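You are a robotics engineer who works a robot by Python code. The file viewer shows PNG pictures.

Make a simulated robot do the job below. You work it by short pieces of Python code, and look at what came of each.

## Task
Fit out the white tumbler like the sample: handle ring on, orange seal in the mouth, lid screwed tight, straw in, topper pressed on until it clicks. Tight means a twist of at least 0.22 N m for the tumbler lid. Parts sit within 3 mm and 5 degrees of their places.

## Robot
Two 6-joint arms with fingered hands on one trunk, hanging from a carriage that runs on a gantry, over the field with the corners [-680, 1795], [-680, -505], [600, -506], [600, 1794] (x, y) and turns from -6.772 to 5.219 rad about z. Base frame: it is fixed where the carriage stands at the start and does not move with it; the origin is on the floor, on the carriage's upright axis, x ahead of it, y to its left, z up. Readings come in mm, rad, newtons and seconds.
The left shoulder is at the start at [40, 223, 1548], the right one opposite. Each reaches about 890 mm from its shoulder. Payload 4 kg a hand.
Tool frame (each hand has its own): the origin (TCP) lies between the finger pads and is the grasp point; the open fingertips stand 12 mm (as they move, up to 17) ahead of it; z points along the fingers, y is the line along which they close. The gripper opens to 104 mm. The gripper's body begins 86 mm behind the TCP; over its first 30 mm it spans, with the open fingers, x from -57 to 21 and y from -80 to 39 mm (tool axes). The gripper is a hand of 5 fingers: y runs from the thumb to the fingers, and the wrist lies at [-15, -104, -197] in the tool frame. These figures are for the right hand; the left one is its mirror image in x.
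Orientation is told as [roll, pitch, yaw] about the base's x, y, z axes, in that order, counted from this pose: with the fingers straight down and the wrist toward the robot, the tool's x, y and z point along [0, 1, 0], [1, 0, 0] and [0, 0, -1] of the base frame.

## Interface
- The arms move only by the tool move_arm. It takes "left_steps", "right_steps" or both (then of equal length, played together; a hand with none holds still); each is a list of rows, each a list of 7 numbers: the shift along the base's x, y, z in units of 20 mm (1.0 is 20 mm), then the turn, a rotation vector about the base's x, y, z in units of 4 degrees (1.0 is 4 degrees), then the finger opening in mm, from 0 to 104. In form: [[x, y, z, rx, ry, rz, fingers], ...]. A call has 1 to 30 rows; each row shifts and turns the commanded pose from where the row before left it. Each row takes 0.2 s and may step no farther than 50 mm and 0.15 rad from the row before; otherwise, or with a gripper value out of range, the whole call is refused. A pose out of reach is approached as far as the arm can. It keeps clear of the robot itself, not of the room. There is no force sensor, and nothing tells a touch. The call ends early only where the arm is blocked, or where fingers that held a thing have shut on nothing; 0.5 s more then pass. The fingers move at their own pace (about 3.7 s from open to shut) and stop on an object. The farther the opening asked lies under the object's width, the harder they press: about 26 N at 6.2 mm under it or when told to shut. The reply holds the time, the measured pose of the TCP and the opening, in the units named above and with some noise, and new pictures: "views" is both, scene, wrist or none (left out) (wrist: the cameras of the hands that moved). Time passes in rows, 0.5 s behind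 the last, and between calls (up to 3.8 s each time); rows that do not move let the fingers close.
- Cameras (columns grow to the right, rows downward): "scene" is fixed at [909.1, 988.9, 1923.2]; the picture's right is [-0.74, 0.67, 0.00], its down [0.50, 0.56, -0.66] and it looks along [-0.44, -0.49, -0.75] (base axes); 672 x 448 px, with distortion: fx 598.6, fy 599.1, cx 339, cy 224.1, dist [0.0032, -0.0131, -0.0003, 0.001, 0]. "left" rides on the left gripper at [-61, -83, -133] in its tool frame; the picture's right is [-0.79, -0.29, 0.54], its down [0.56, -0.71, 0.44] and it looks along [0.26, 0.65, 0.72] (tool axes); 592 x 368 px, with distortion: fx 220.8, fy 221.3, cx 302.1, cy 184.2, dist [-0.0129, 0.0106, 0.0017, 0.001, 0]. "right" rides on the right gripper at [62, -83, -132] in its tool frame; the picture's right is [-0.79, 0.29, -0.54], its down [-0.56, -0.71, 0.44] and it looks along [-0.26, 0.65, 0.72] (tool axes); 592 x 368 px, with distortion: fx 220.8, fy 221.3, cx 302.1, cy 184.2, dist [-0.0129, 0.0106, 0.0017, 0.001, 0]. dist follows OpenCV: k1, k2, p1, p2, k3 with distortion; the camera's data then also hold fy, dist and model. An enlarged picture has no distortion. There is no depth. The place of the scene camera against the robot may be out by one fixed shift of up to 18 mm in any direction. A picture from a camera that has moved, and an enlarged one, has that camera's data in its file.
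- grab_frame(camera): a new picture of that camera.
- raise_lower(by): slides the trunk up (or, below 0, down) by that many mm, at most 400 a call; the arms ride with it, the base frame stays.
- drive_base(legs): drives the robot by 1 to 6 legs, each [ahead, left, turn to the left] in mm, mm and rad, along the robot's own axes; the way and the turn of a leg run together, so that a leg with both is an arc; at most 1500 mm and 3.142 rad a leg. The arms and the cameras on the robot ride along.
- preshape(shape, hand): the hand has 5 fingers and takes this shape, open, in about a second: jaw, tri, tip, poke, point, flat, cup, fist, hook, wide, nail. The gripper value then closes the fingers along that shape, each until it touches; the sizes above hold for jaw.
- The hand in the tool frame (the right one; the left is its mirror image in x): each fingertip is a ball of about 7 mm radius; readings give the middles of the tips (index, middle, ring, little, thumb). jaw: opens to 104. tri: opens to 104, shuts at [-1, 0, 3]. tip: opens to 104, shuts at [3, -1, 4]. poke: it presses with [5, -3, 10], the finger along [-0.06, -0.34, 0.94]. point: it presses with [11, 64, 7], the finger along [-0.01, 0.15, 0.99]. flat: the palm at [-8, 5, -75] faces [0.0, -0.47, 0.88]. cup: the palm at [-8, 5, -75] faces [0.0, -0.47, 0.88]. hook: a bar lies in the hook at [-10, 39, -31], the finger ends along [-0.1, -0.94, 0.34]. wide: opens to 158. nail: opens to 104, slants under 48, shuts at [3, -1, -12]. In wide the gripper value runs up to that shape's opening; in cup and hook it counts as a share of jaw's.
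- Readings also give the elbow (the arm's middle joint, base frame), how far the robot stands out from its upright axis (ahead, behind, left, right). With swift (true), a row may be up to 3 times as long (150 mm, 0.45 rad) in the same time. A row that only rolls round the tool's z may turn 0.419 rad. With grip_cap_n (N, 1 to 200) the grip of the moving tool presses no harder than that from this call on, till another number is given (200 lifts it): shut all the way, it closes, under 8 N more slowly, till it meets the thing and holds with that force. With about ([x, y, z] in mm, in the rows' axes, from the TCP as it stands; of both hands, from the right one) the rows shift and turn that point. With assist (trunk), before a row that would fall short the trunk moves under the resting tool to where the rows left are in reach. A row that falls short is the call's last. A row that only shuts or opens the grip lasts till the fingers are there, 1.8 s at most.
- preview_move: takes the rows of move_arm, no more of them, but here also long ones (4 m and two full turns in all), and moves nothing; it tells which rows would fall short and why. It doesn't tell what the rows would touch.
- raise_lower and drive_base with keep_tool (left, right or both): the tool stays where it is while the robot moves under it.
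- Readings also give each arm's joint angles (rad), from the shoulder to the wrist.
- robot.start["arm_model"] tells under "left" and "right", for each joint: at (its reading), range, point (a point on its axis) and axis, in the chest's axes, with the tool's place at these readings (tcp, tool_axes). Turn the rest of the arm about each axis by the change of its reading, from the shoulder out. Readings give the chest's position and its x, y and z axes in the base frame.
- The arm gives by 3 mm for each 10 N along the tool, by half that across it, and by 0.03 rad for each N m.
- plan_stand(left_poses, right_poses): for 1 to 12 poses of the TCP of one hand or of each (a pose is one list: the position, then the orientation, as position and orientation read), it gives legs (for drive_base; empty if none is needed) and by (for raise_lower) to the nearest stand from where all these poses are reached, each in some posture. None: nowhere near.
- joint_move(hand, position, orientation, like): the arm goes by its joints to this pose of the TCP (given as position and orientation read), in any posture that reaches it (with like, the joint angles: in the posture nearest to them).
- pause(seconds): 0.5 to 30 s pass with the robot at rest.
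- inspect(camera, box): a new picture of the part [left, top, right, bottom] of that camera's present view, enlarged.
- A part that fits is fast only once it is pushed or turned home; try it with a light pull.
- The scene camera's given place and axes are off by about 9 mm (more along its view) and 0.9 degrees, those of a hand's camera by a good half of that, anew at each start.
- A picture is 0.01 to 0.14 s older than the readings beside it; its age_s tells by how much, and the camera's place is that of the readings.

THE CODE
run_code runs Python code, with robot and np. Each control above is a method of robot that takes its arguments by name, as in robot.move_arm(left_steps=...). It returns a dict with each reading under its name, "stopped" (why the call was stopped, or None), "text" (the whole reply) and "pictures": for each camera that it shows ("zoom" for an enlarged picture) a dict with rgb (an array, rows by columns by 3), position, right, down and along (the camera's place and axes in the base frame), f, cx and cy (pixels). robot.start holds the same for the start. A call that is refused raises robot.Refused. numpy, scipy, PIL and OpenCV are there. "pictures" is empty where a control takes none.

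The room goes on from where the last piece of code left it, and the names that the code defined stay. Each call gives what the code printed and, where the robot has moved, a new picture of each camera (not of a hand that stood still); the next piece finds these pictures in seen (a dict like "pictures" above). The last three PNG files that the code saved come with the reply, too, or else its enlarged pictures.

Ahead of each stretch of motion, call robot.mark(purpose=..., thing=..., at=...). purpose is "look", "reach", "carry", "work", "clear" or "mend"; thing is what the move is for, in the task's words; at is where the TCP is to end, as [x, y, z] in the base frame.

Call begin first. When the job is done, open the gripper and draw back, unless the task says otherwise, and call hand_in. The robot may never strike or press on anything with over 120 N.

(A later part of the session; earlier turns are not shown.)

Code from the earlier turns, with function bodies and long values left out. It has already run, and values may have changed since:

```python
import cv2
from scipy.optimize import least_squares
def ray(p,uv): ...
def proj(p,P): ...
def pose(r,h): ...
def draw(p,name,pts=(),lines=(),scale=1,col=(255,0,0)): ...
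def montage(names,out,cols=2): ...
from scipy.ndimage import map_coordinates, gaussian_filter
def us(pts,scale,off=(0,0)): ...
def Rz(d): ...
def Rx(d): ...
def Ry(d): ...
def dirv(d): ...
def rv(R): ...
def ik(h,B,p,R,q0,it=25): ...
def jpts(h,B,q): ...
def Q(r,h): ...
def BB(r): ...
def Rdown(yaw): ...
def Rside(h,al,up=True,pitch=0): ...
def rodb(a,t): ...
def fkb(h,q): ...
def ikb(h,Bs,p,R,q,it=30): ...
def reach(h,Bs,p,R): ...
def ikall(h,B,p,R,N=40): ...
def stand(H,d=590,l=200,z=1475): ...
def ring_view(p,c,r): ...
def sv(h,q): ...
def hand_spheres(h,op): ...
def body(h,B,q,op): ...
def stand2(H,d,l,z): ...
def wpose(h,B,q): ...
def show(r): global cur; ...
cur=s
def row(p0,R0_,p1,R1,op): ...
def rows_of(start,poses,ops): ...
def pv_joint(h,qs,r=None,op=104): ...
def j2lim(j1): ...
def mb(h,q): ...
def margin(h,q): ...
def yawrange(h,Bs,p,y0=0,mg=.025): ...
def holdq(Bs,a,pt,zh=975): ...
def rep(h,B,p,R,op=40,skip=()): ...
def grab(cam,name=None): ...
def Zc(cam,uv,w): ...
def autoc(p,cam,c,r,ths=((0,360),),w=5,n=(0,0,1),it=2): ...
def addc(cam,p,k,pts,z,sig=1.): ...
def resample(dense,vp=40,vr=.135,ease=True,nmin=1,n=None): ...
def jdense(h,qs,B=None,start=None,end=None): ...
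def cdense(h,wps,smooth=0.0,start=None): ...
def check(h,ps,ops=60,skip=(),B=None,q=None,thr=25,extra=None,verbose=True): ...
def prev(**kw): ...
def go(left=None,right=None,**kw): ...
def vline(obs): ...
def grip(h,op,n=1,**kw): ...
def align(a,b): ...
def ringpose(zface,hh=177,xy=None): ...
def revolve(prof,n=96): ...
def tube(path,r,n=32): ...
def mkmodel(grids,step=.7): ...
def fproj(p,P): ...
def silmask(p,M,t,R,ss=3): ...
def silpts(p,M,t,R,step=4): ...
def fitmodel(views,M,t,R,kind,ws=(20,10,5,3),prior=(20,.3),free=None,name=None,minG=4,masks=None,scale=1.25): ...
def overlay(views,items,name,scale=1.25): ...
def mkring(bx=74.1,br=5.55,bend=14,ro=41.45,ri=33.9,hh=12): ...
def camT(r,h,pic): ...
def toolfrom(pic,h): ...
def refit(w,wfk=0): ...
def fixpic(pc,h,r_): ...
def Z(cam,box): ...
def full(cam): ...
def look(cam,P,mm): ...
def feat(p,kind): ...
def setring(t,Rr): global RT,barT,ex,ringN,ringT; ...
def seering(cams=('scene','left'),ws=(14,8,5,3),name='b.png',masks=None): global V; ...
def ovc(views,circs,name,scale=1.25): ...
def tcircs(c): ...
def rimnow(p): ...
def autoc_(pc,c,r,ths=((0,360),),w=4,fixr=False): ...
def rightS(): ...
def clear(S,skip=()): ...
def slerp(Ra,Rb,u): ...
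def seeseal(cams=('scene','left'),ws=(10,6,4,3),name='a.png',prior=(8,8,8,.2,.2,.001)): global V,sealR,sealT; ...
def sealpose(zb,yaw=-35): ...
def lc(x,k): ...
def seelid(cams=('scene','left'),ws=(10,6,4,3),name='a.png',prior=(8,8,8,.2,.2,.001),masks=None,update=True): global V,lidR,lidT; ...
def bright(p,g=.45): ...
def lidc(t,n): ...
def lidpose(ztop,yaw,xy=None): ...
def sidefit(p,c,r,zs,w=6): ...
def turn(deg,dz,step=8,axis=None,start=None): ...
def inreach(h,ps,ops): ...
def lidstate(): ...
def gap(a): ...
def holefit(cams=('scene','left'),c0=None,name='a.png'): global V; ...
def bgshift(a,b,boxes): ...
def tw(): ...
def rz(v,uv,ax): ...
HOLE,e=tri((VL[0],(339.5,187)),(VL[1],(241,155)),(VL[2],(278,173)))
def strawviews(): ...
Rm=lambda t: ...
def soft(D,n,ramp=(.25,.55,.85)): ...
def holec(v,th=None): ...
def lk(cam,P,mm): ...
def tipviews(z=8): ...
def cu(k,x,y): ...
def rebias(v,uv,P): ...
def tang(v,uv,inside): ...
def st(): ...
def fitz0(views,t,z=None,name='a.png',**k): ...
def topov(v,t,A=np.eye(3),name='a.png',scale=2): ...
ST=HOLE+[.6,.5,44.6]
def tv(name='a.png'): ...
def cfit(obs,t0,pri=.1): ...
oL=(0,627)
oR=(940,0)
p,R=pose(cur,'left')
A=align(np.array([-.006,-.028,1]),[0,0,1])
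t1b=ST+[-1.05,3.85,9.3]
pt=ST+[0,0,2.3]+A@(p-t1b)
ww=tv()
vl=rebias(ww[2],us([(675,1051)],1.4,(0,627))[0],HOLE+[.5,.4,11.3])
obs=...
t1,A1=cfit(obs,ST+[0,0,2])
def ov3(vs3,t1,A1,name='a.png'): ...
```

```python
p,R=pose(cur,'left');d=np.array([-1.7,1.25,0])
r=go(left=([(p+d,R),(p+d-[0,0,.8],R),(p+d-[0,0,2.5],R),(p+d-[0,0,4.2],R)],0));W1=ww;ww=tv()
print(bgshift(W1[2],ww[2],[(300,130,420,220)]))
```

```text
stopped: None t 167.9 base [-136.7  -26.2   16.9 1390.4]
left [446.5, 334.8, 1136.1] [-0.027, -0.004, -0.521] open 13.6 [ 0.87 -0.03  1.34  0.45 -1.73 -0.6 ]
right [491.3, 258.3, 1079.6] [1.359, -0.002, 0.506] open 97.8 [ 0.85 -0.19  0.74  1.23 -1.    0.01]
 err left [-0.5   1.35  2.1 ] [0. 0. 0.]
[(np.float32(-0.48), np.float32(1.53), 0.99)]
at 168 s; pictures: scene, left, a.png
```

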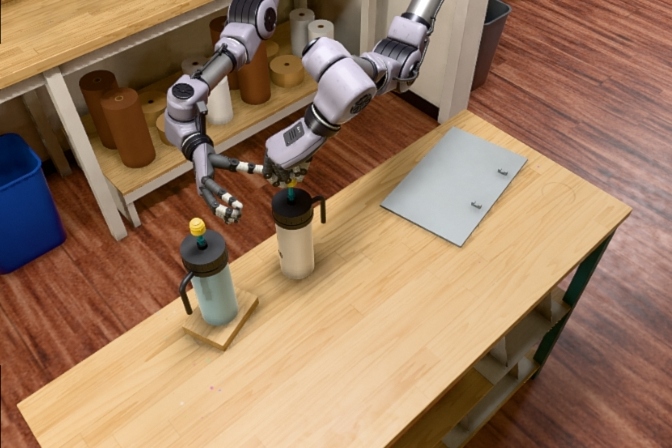

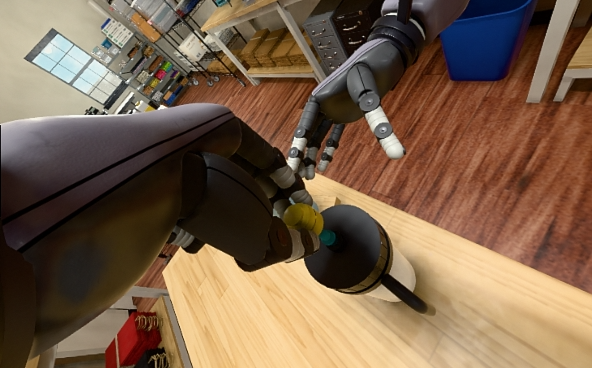

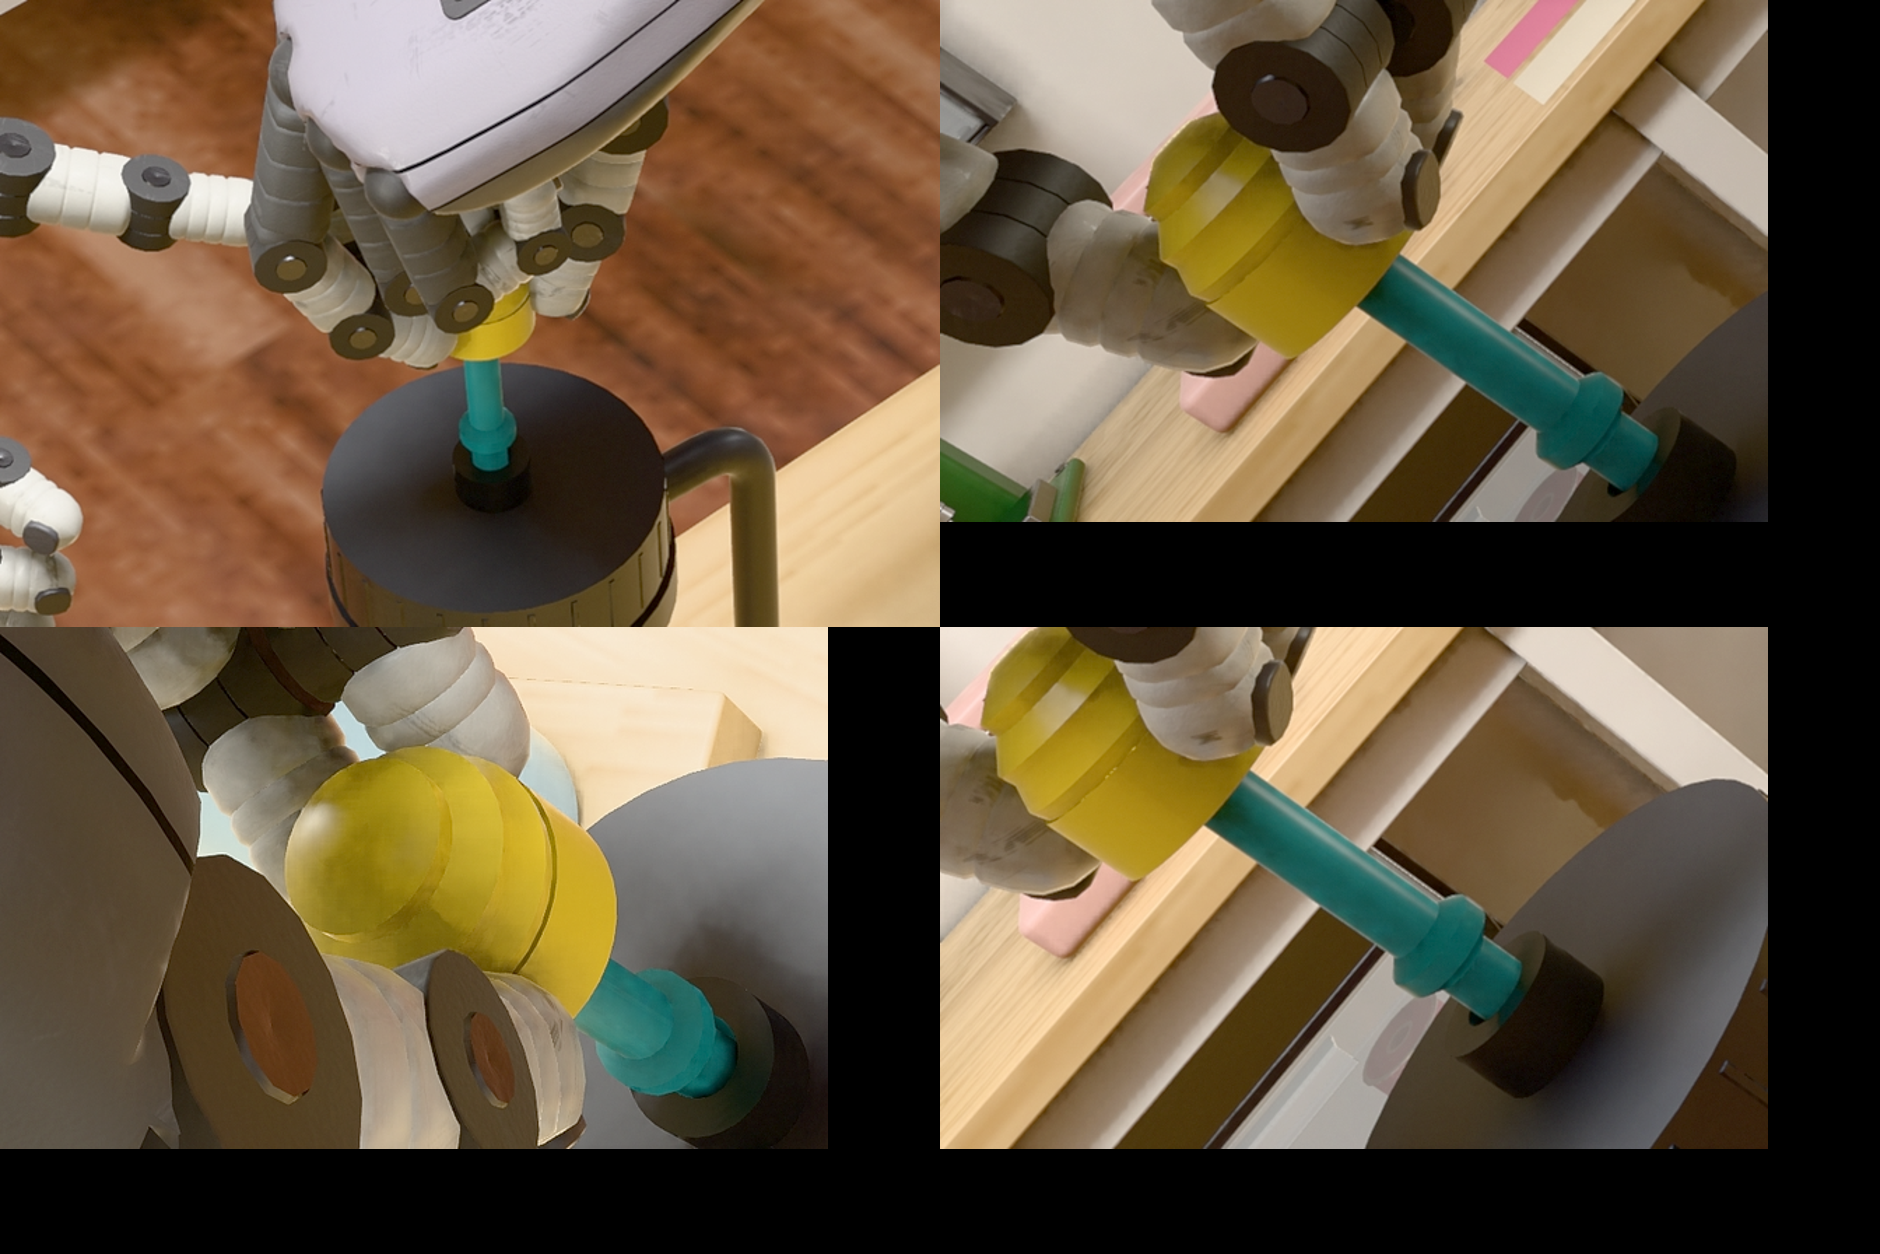

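```python
vl=rebias(ww[2],us([(650,1028)],1.4,(0,627))[0],HOLE+[.5,.4,11.3])
obs=[(vl,12,0,us([(603,858),(613,885),(616,915),(611,950),(599,985),(582,1013)],1.4,oL)),(vl,12,11.6,us([(535,797),(551,830),(555,870),(548,915),(529,955)],1.4,oL)),(vl,12,None,us([(545,797),(575,821)],1.4,oL)),
(ww[1],12,0,us([(1291,359),(1318,346),(1355,311),(1393,260),(1410,236)],1.4,oR)),(ww[1],12,None,us([(1218,311),(1270,347)],1.4,oR)),(ww[1],12,11.6,us([(1213,301),(1243,279),(1273,250),(1298,218)],1.4,oR)),
(ww[0],12,0,us([(457,356),(482,361),(509,354),(529,337)],1.4)),(ww[0],12,None,us([(535,314),(533,298)],1.4))]
t1,A1=cfit(obs,ST+[0,0,-2]);ov3((ww[0],ww[1],vl),t1,A1)
SS=[lk('scene',[645.5,330,1130],100),lk('right',[645.5,330,1130],100)]
for k,v in enumerate(SS): draw(bright(v,.8),f'_o{k}.png',scale=1.6)
montage(['_o0.png','_o1.png'],'b.png')
```

```text
bias [-0.12 -0.3  -0.08]
off [-0.86 -0.36 -1.1 ] axis [-0.004, -0.007, 1.0] res [0.0, 0.1, 0.2, 0.2, 0.1, 0.1, 0.2, 0.0, 0.2, 0.1, 0.1, 0.6, 0.5, 0.1, 0.2, 0.1, 0.3, 0.2, 0.0, 0.2, 0.1, 0.2, 0.2, 0.1, 0.1, 0.3, 0.2, 0.0, 0.2, 0.0]
at 168 s; pictures: a.png
```

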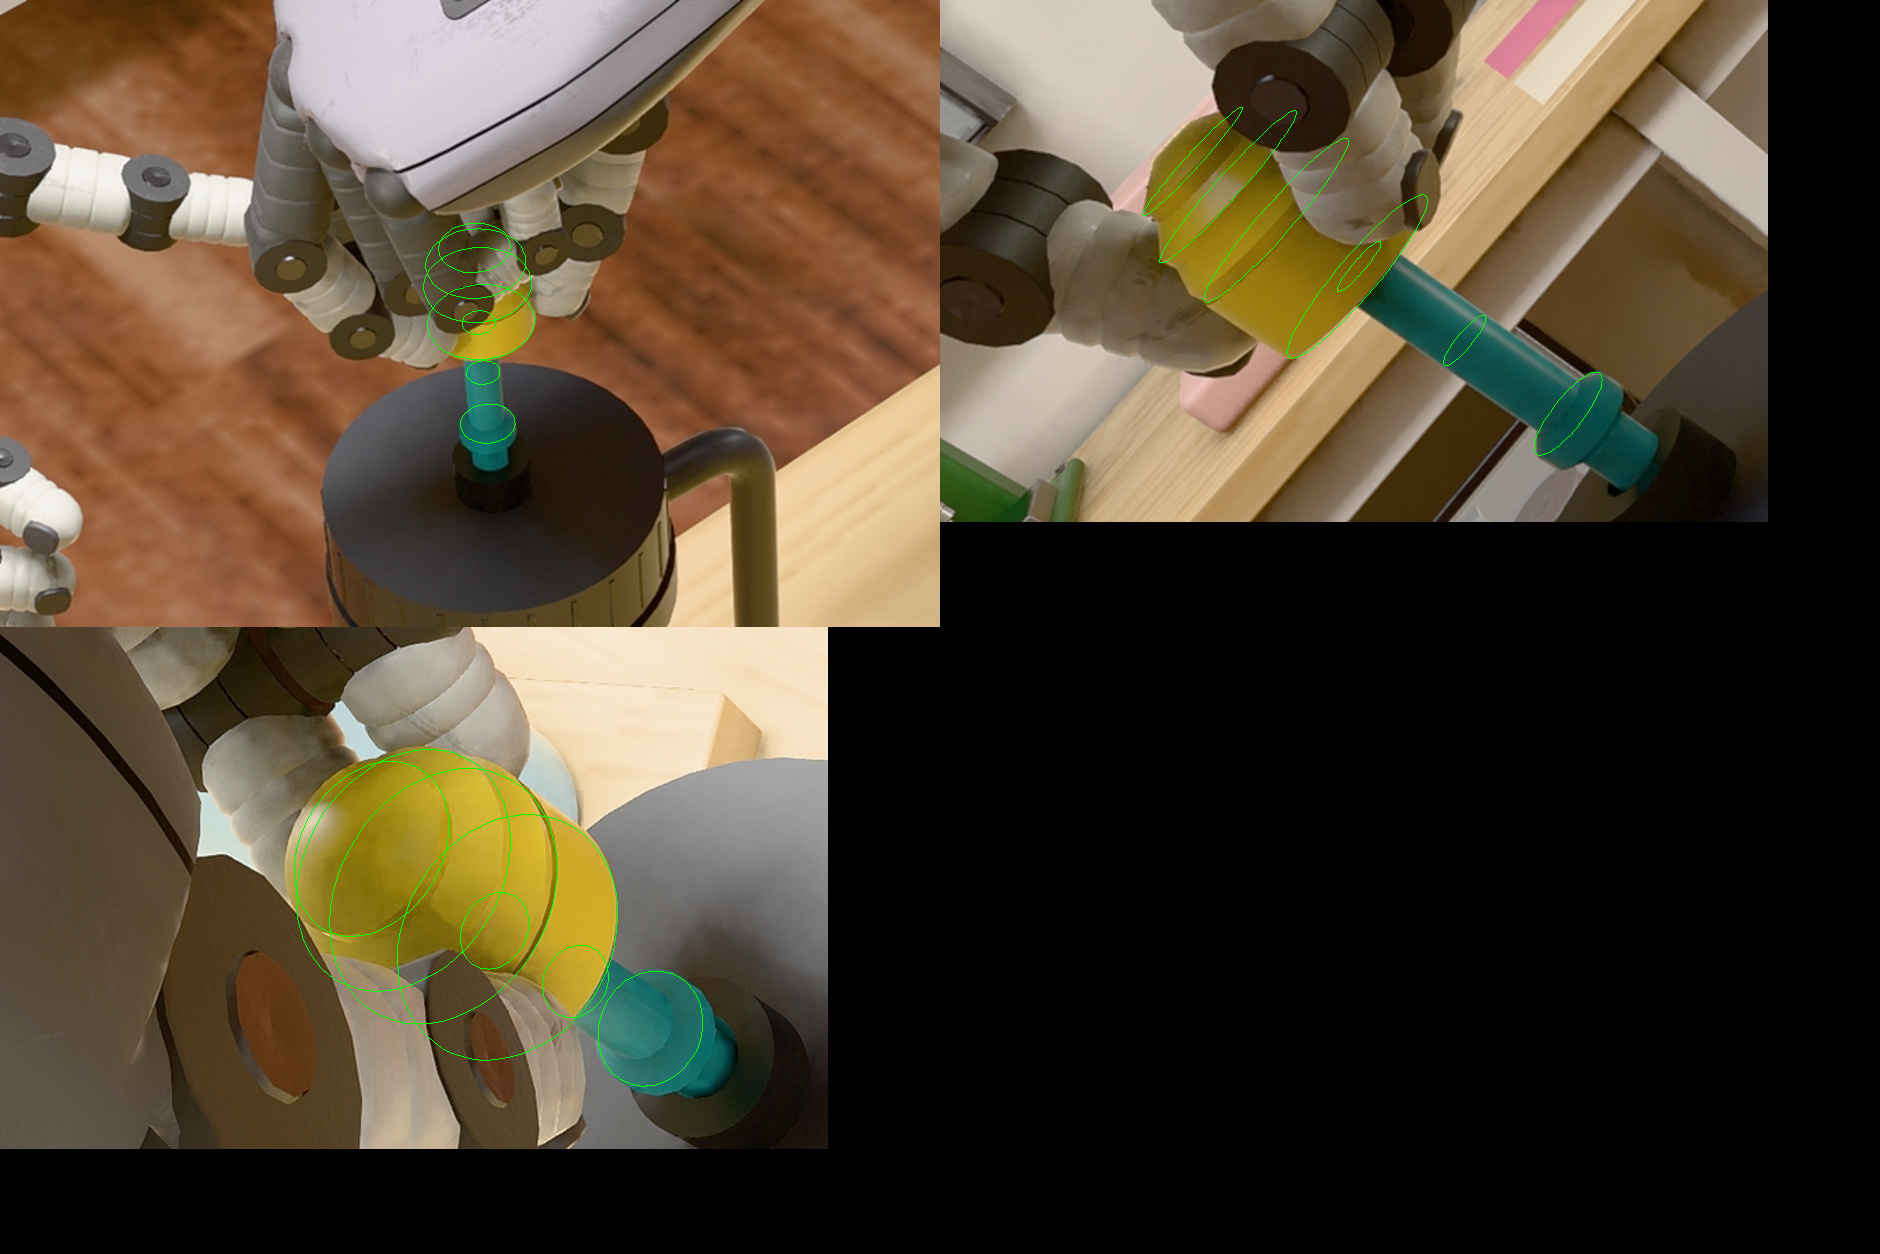

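```python
robot.mark(purpose='work',thing='topper',at=[447,335,1124])
p,R=pose(cur,'left');d=np.array([.5,.1,0])
r=go(left=([(p+d-[0,0,z],R) for z in (1.5,4,7,9.5,11.5)],0));W2=ww;ww=tv();print(r['left_fingertips'])
print(bgshift(W2[2],ww[2],[(300,130,420,220)]))
def botz(v,ax,z0,z1,das=(-35,-25,-15,-5,5)):
    az=np.degrees(np.arctan2(*(v['position'][:2]-ax[:2])[::-1]));zs=np.arange(z0,z1,.05);f=feat(v,'yellow');o=[]
    for da in das:
        P=np.array([np.r_[ax[:2]+12*dirv(az+da)[:2],z] for z in zs]);uv=proj(v,P);w=map_coordinates(f,[uv[:,1],uv[:,0]],order=1);g=w[8:]-w[:-8];o.append(zs[4+g.argmax()])
    return np.round(o,2)
for w in (W1,W2,ww): print(botz(w[1],HOLE,1105,1130)-HOLE[2])
```

```text
stopped: None t 169.3 base [-136.6  -26.1   16.9 1390.4]
left [447.3, 333.0, 1123.3] [-0.025, -0.004, -0.521] open 13.5 [ 0.86 -0.03  1.34  0.45 -1.71 -0.61]
right [491.4, 258.5, 1079.6] [1.359, -0.002, 0.506] open 97.8 [ 0.85 -0.19  0.74  1.23 -1.    0.01]
 err left [ 0.3 -1.9 -1.3] [ 0.1  -0.06  0.  ]
[[-7.8, 14.8, 3.7], [10.4, 12.7, 4.3], [27.3, -3.6, -66.4], [42.6, -6.5, -69.7], [-0.6, -17.1, 3.1]]
[(np.float32(1.46), np.float32(0.27), 0.89)]
[46.93 46.83 46.73 46.73 46.03]
[43.83 43.83 43.88 43.93 43.43]
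[33.63 33.68 33.73 33.33 33.68]
at 169 s; pictures: scene, left, a.png
```

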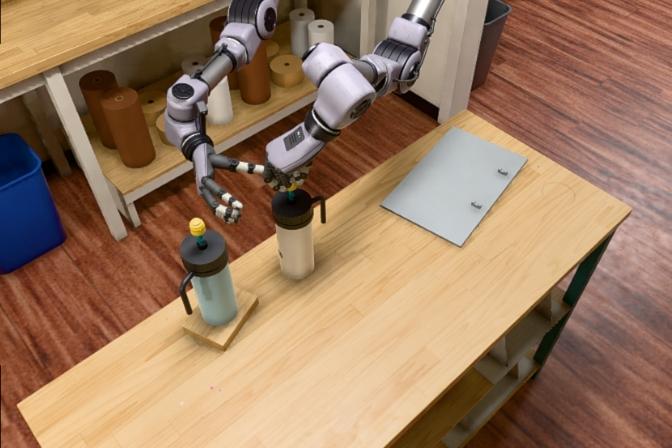

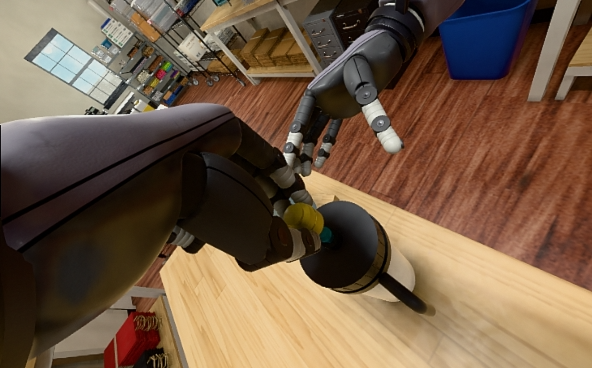

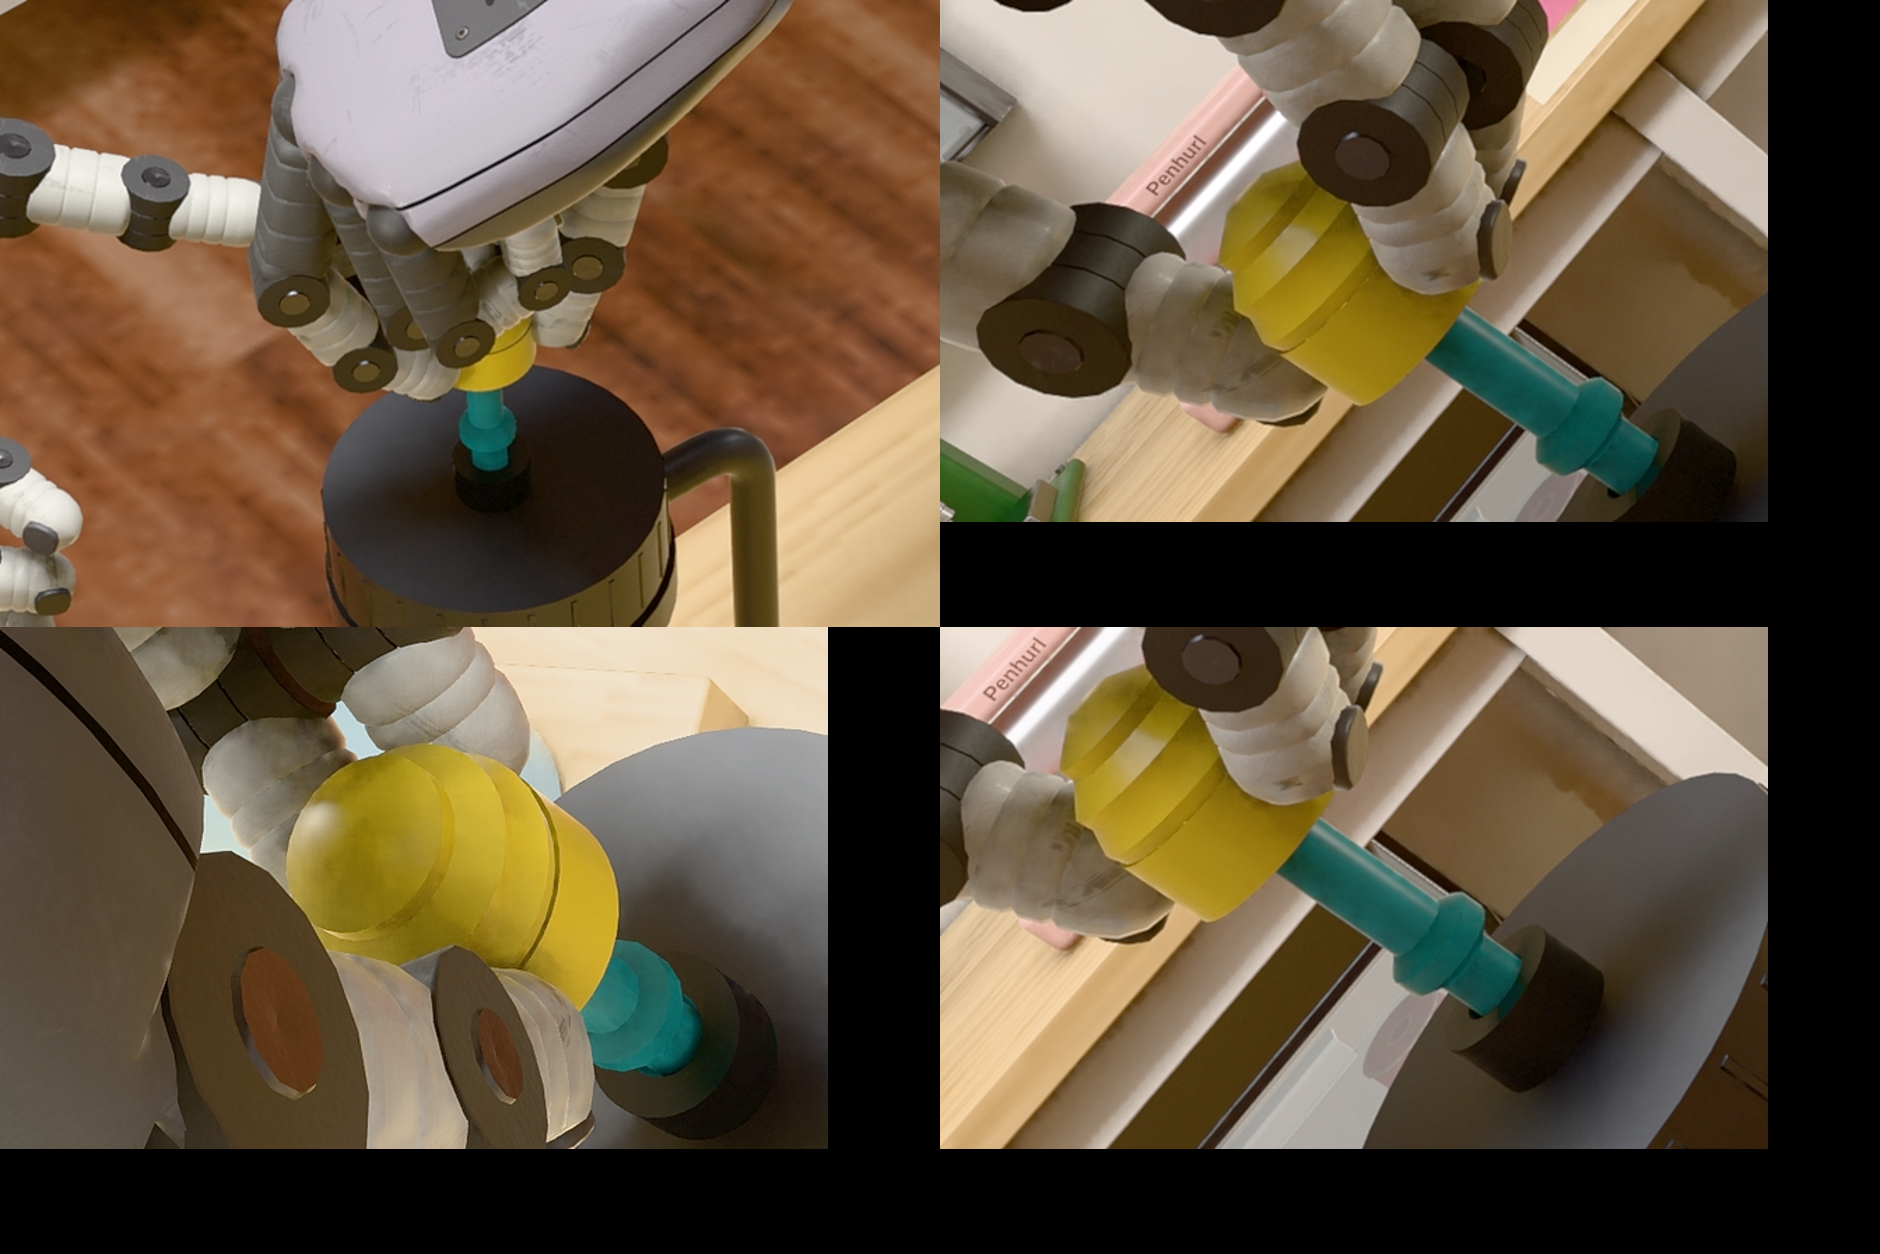

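```python
SS=[lk('scene',[645.5,330,1130],100),lk('right',[645.5,330,1130],100)]
for k,v in enumerate(SS): draw(bright(v,.7),f'_o{k}.png',scale=1.6)
montage(['_o0.png','_o1.png'],'a.png')
```

```text
at 169 s; pictures: none, as the robot has not moved
```

View /workdir/runs/start0/a.png

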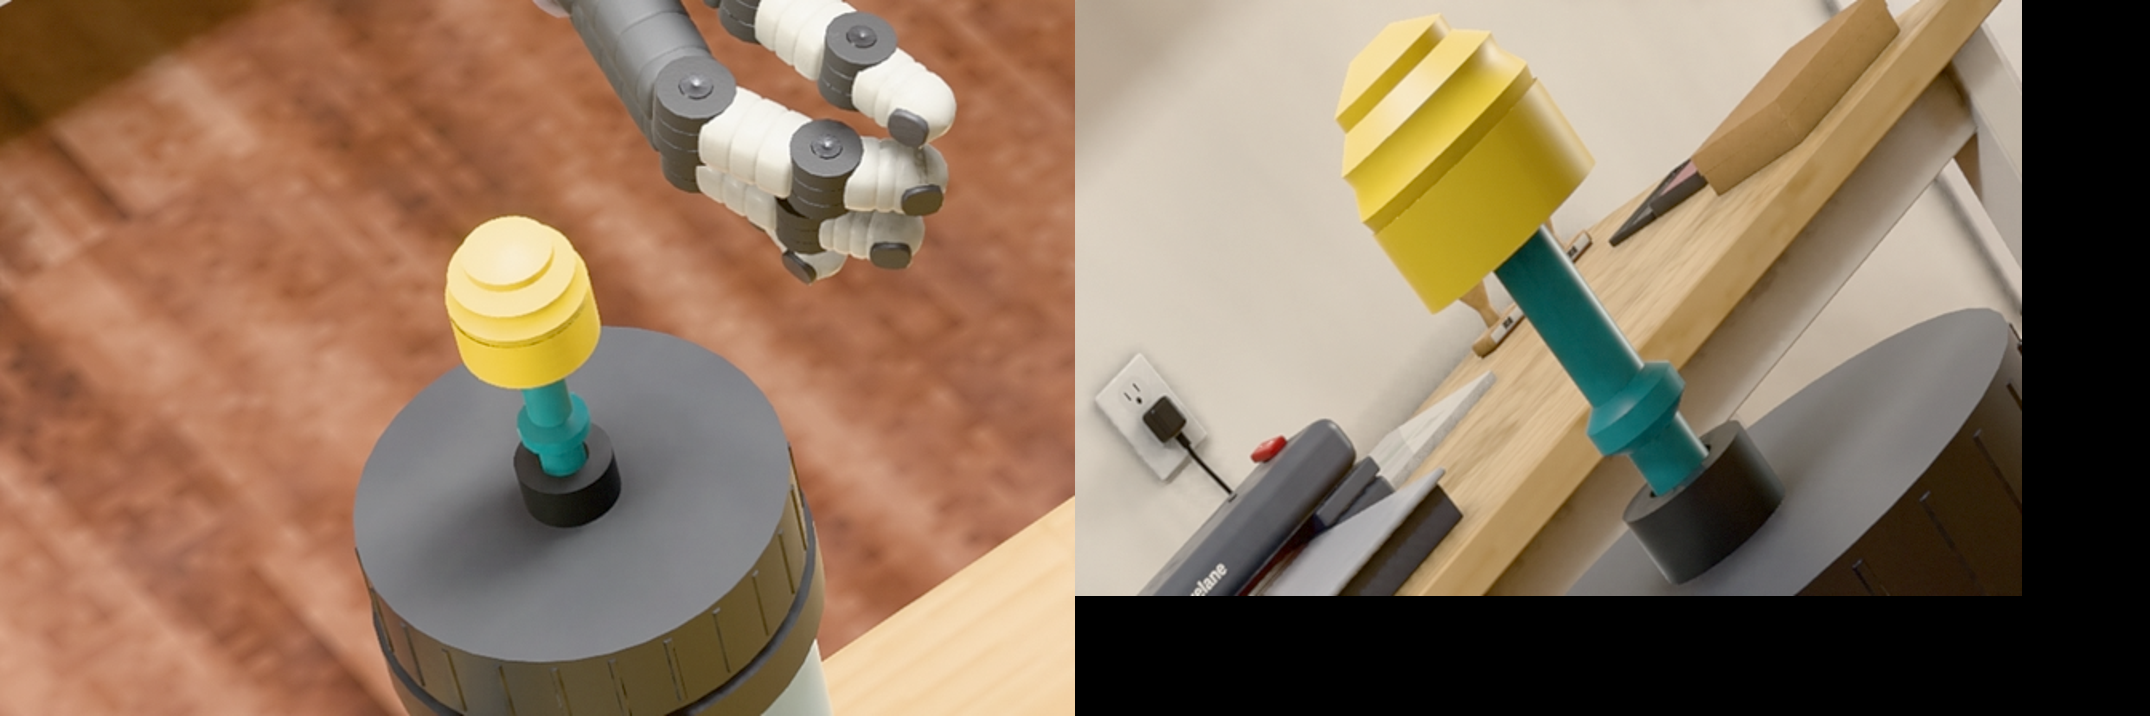

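```python
v=SS[1];SA=[645.5,330]
pairs=dict(bot=[(1431,313),(1593,158)],seam=[(1375,232),(1537,78)],s3=[(1336,118),(1441,14)],col_a=[(1588,437),(1667,362)],col_b=[(1602,456),(1684,381)],boss=[(1623,521),(1737,420)],lid=[(1670,582),(1783,490)])
for n,pp in pairs.items():
    a,b=[rz(v,u_,SA) for u_ in us(pp,1.6,(1075,0))];print(n,'r',round((a[0]-b[0])/2,2),'c',round((a[0]+b[0])/2,2),'z',round((a[1]+b[1])/2,2))
print(botz(v,np.array(SA),1125,1150,(-40,-30,30,40)))
v=ww[3]
pairs=dict(col_a=[(1393,975),(1460,894)],col_b=[(1418,993),(1484,909)],boss=[(1448,1046),(1537,926)],lid=[(1513,1092),(1603,976)])
for n,pp in pairs.items():
    a,b=[rz(v,u_,HOLE) for u_ in us(pp,1.4,(940,627))];print('white',n,'r',round((a[0]-b[0])/2,2),'c',round((a[0]+b[0])/2,2),'z',round((a[1]+b[1])/2,2))
print(botz(v,HOLE,1105,1130))
```

```text
bot r 12.41 c -0.01 z 1138.68
seam r 12.16 c -0.21 z 1149.46
s3 r 7.86 c -0.04 z 1161.32
col_a r 6.28 c 0.1 z 1115.27
col_b r 6.44 c -0.06 z 1112.28
boss r 8.96 c 0.04 z 1104.4
lid r 8.74 c 0.1 z 1094.18
[1131.4 1131.7 1138.6 1138.6]
white col_a r 6.05 c -0.16 z 1089.64
white col_b r 6.2 c -0.22 z 1085.8
white boss r 8.78 c 0.29 z 1078.66
white lid r 8.8 c 0.51 z 1067.53
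[1112.1  1112.2  1112.2  1111.85 1112.2 ]
at 169 s; pictures: none, as the robot has not moved
```

```python
p,R=pose(cur,'left')
r=go(left=([(p-[0,0,z],R) for z in (.3,1.5,3,4.5,5.5)],0),grip_cap_n=18);W3=ww;ww=tv();print(r['left_fingertips'])
print(bgshift(W3[2],ww[2],[(300,130,420,220)]))
for w in (W3,ww): print(botz(w[1],HOLE,1105,1130)-HOLE[2])
print('finger',bgshift(W3[1],ww[1],[(265,80,340,145),(40,215,125,280)]))
```

```text
stopped: None t 170.4 base [-136.4  -25.8   16.9 1390.5]
left [449.3, 334.2, 1123.2] [-0.023, -0.01, -0.521] open 13.5 [ 0.85 -0.03  1.33  0.45 -1.7  -0.62]
right [491.7, 258.8, 1079.9] [1.358, 0.002, 0.506] open 97.8 [ 0.85 -0.19  0.74  1.23 -1.    0.01]
 err left [2.  1.2 5.4] [-0.07 -0.36  0.  ]
[[-7.8, 14.8, 3.7], [10.4, 12.7, 4.3], [27.3, -3.6, -66.4], [42.6, -6.5, -69.7], [-0.3, -16.4, 2.7]]
[(np.float32(-4.99), np.float32(-6.92), 0.99)]
[33.63 33.68 33.73 33.33 33.68]
[33.43 33.38 33.28 32.88 32.93]
finger [(np.float32(11.8), np.float32(-3.82), 0.96), (np.float32(14.09), np.float32(-7.74), 1.0)]
at 170 s; pictures: scene, a.png
```

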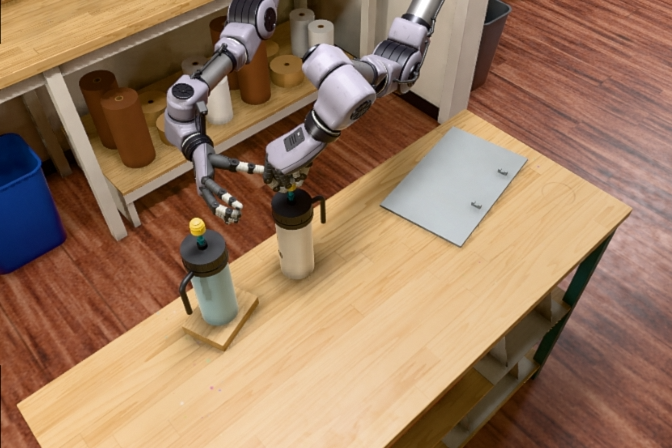

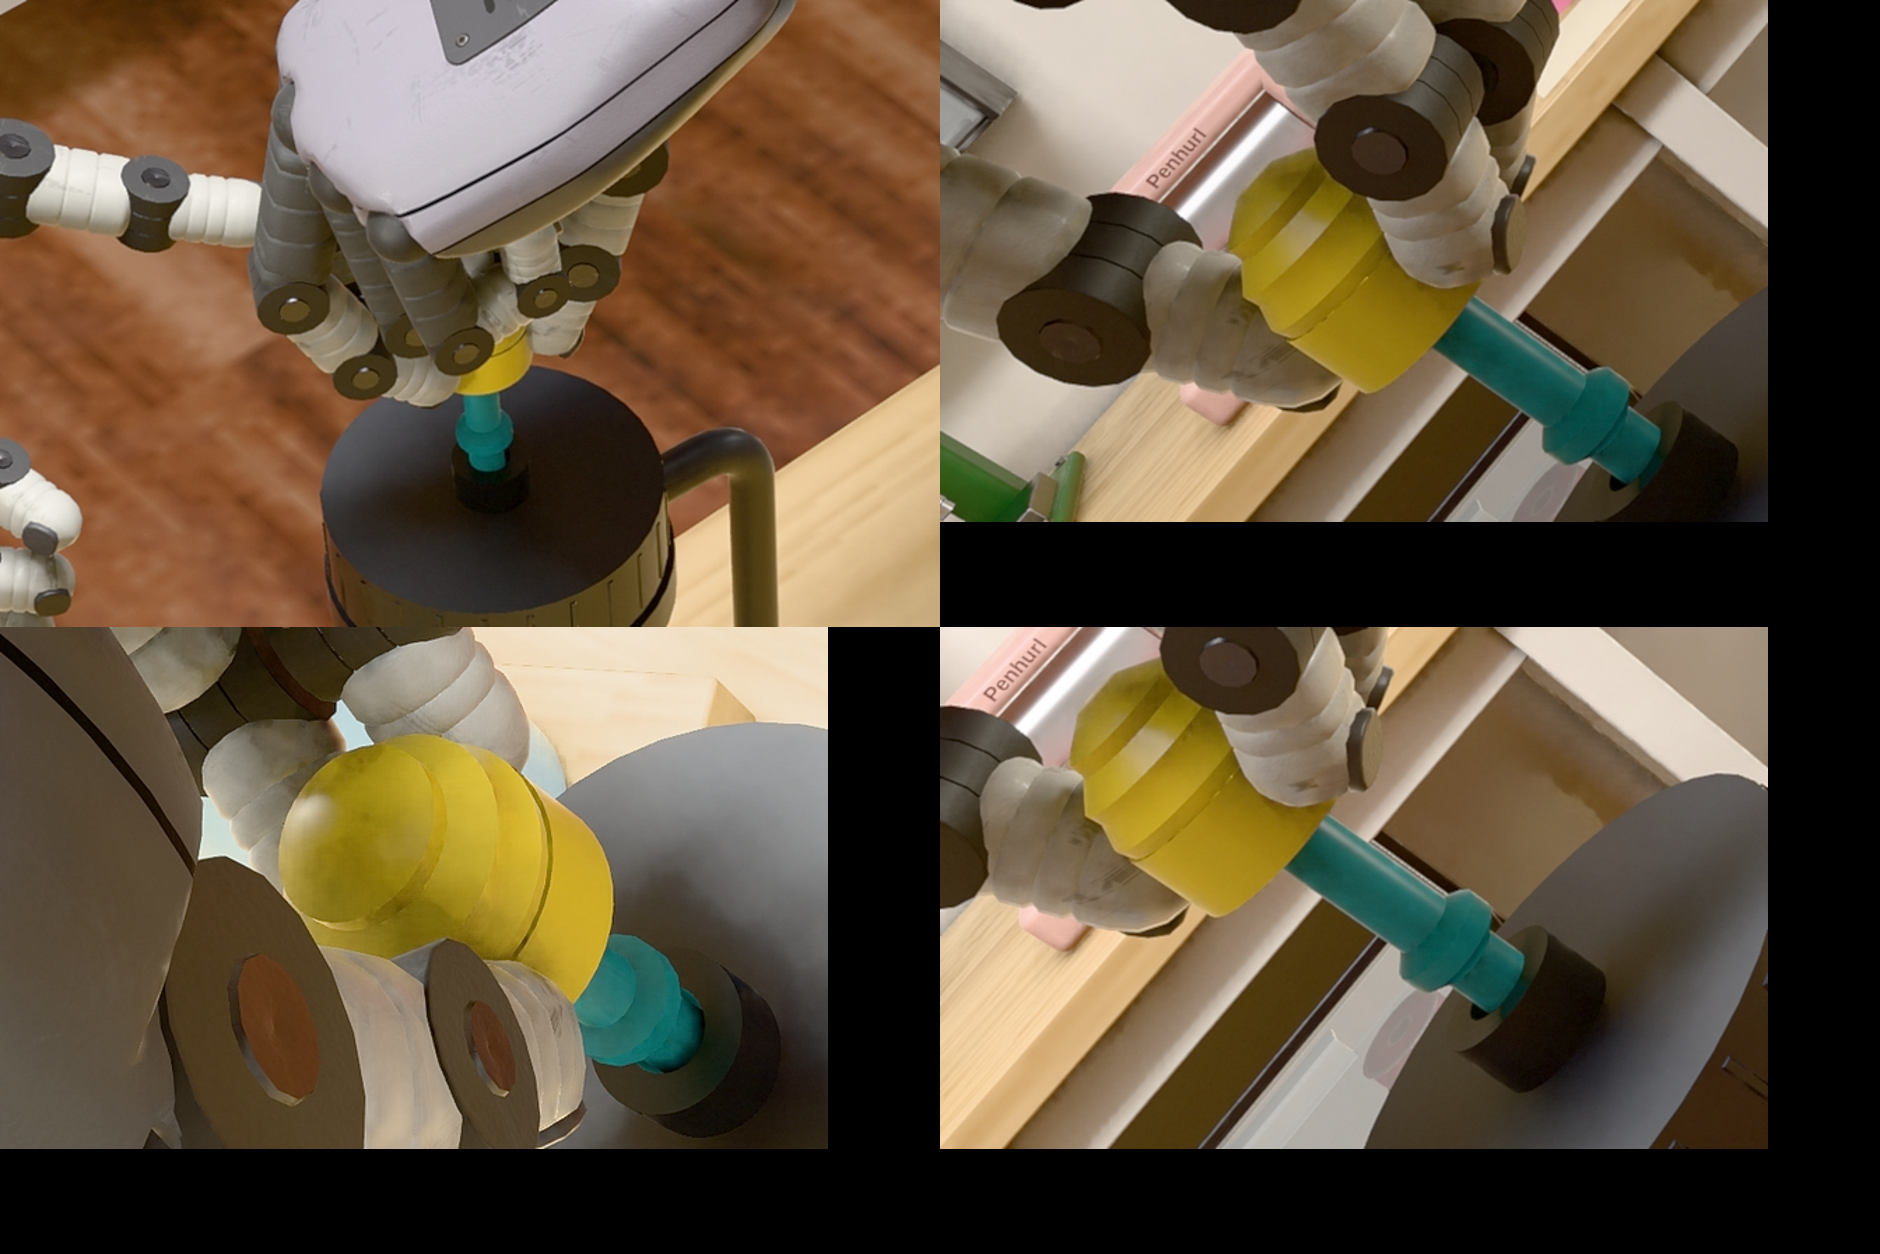

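```python
p,R=pose(cur,'left');robot.mark(purpose='work',thing='topper',at=[447,334,1128])
r=go(left=([(p+[0,0,z],R) for z in (2.5,5.5,8,10)],0));W4=ww;ww=tv();print(r['left_fingertips'])
print(bgshift(W4[2],ww[2],[(300,130,420,220)]))
for w in (W3,W4,ww): print(botz(w[1],HOLE,1105,1130)-HOLE[2])
print('collar',bgshift(W3[1],ww[1],[(420,262,495,345)]))
```

```text
stopped: None t 171.4 base [-136.7  -26.2   16.9 1390.3]
left [446.5, 333.7, 1125.6] [-0.025, -0.004, -0.522] open 13.6 [ 0.86 -0.03  1.34  0.45 -1.71 -0.61]
right [491.4, 258.3, 1079.7] [1.358, 0.001, 0.506] open 97.8 [ 0.85 -0.19  0.74  1.23 -1.    0.01]
 err left [-2.8 -0.5 -7.6] [ 0.07  0.36 -0.06]
[[-7.8, 14.8, 3.7], [10.4, 12.7, 4.3], [27.3, -3.6, -66.4], [42.6, -6.5, -69.7], [-0.3, -16.4, 2.7]]
[(np.float32(2.35), np.float32(2.51), 0.99)]
[33.63 33.68 33.73 33.33 33.68]
[33.43 33.38 33.28 32.88 32.93]
[35.63 35.63 35.83 35.33 35.68]
collar [(np.float32(-10.62), np.float32(-3.73), 0.8)]
at 171 s; pictures: scene, left, a.png
```

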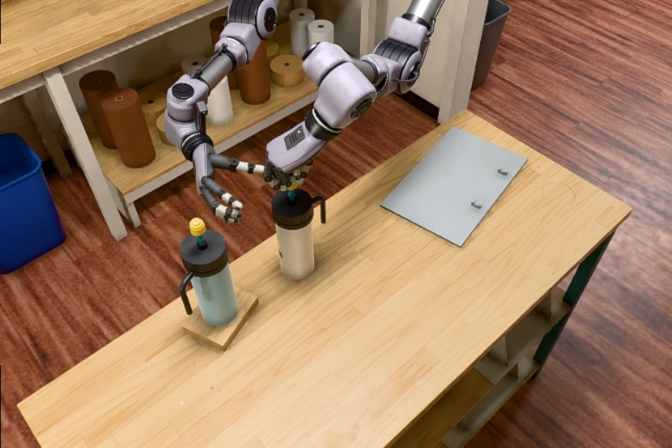

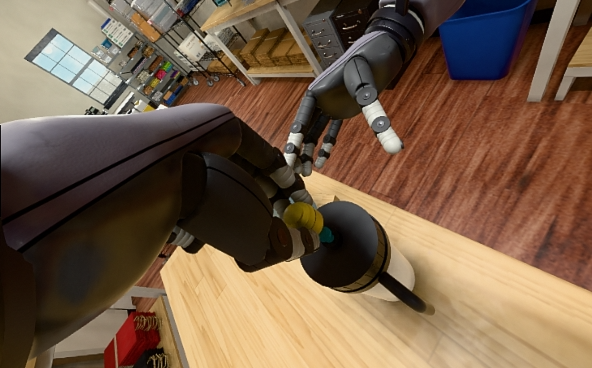

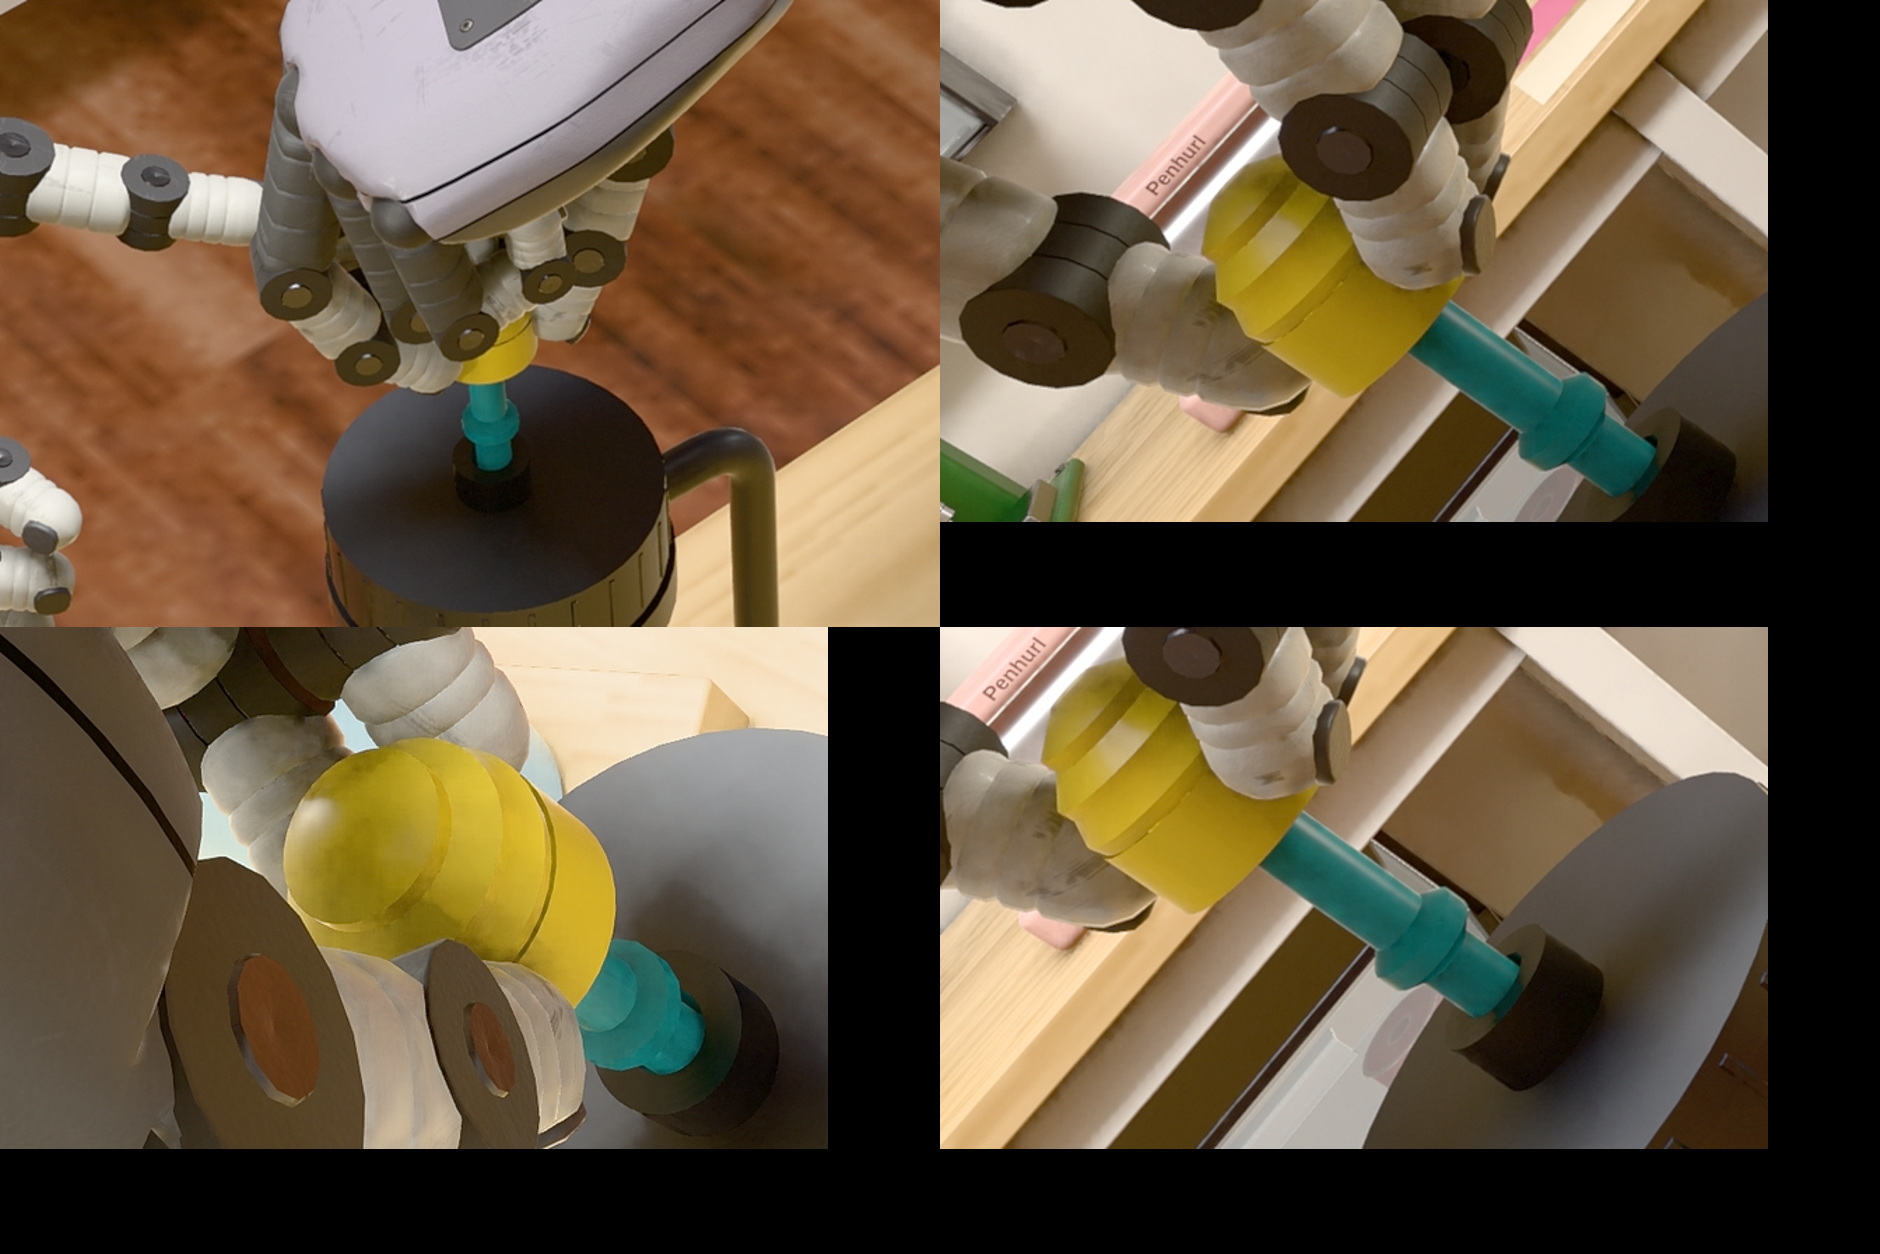

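```python
def meas(w):
    v=w[1];f=feat(v,'teal');fy=feat(v,'yellow');h=(HOLE-v['position'])[:2];h/=np.linalg.norm(h);s=np.array([h[1],-h[0],0]);ss=np.arange(-16,16,.05)
    def prof(F,z,c=0):
        uv=proj(v,HOLE+[0,0,z]+np.outer(ss,s));a=map_coordinates(F,[uv[:,1],uv[:,0]],order=1);return a[8:]-a[:-8]
    zb=np.median(botz(v,HOLE,1105,1130))-HOLE[2];x=ss[4:-4]
    g=prof(f,zb-8);l=x[g.argmax()]
    g=prof(fy,zb+2);tl=x[x<-8][g[x<-8].argmax()]
    zs=np.arange(0,22,.05);uv=proj(v,HOLE+(l-1.3)*s+np.outer(zs,[0,0,1]));a=map_coordinates(f,[uv[:,1],uv[:,0]],order=1);g=a[8:]-a[:-8];zc=zs[4+g.argmin()]
    return np.round([zb,zc,zb-zc,l,tl,l-tl],2)
for w in (W1,W2,W3,W4,ww): print(meas(w))
```

```text
[ 46.73  14.65  32.08  -3.25 -10.15   6.9 ]
[ 43.83  16.5   27.33  -3.1  -12.45   9.35]
[ 33.68  14.65  19.03  -3.7  -12.25   8.55]
[ 33.28  16.3   16.98  -2.85 -11.4    8.55]
[ 35.63  16.5   19.13  -4.25 -12.7    8.45]
at 171 s; pictures: none, as the robot has not moved
```

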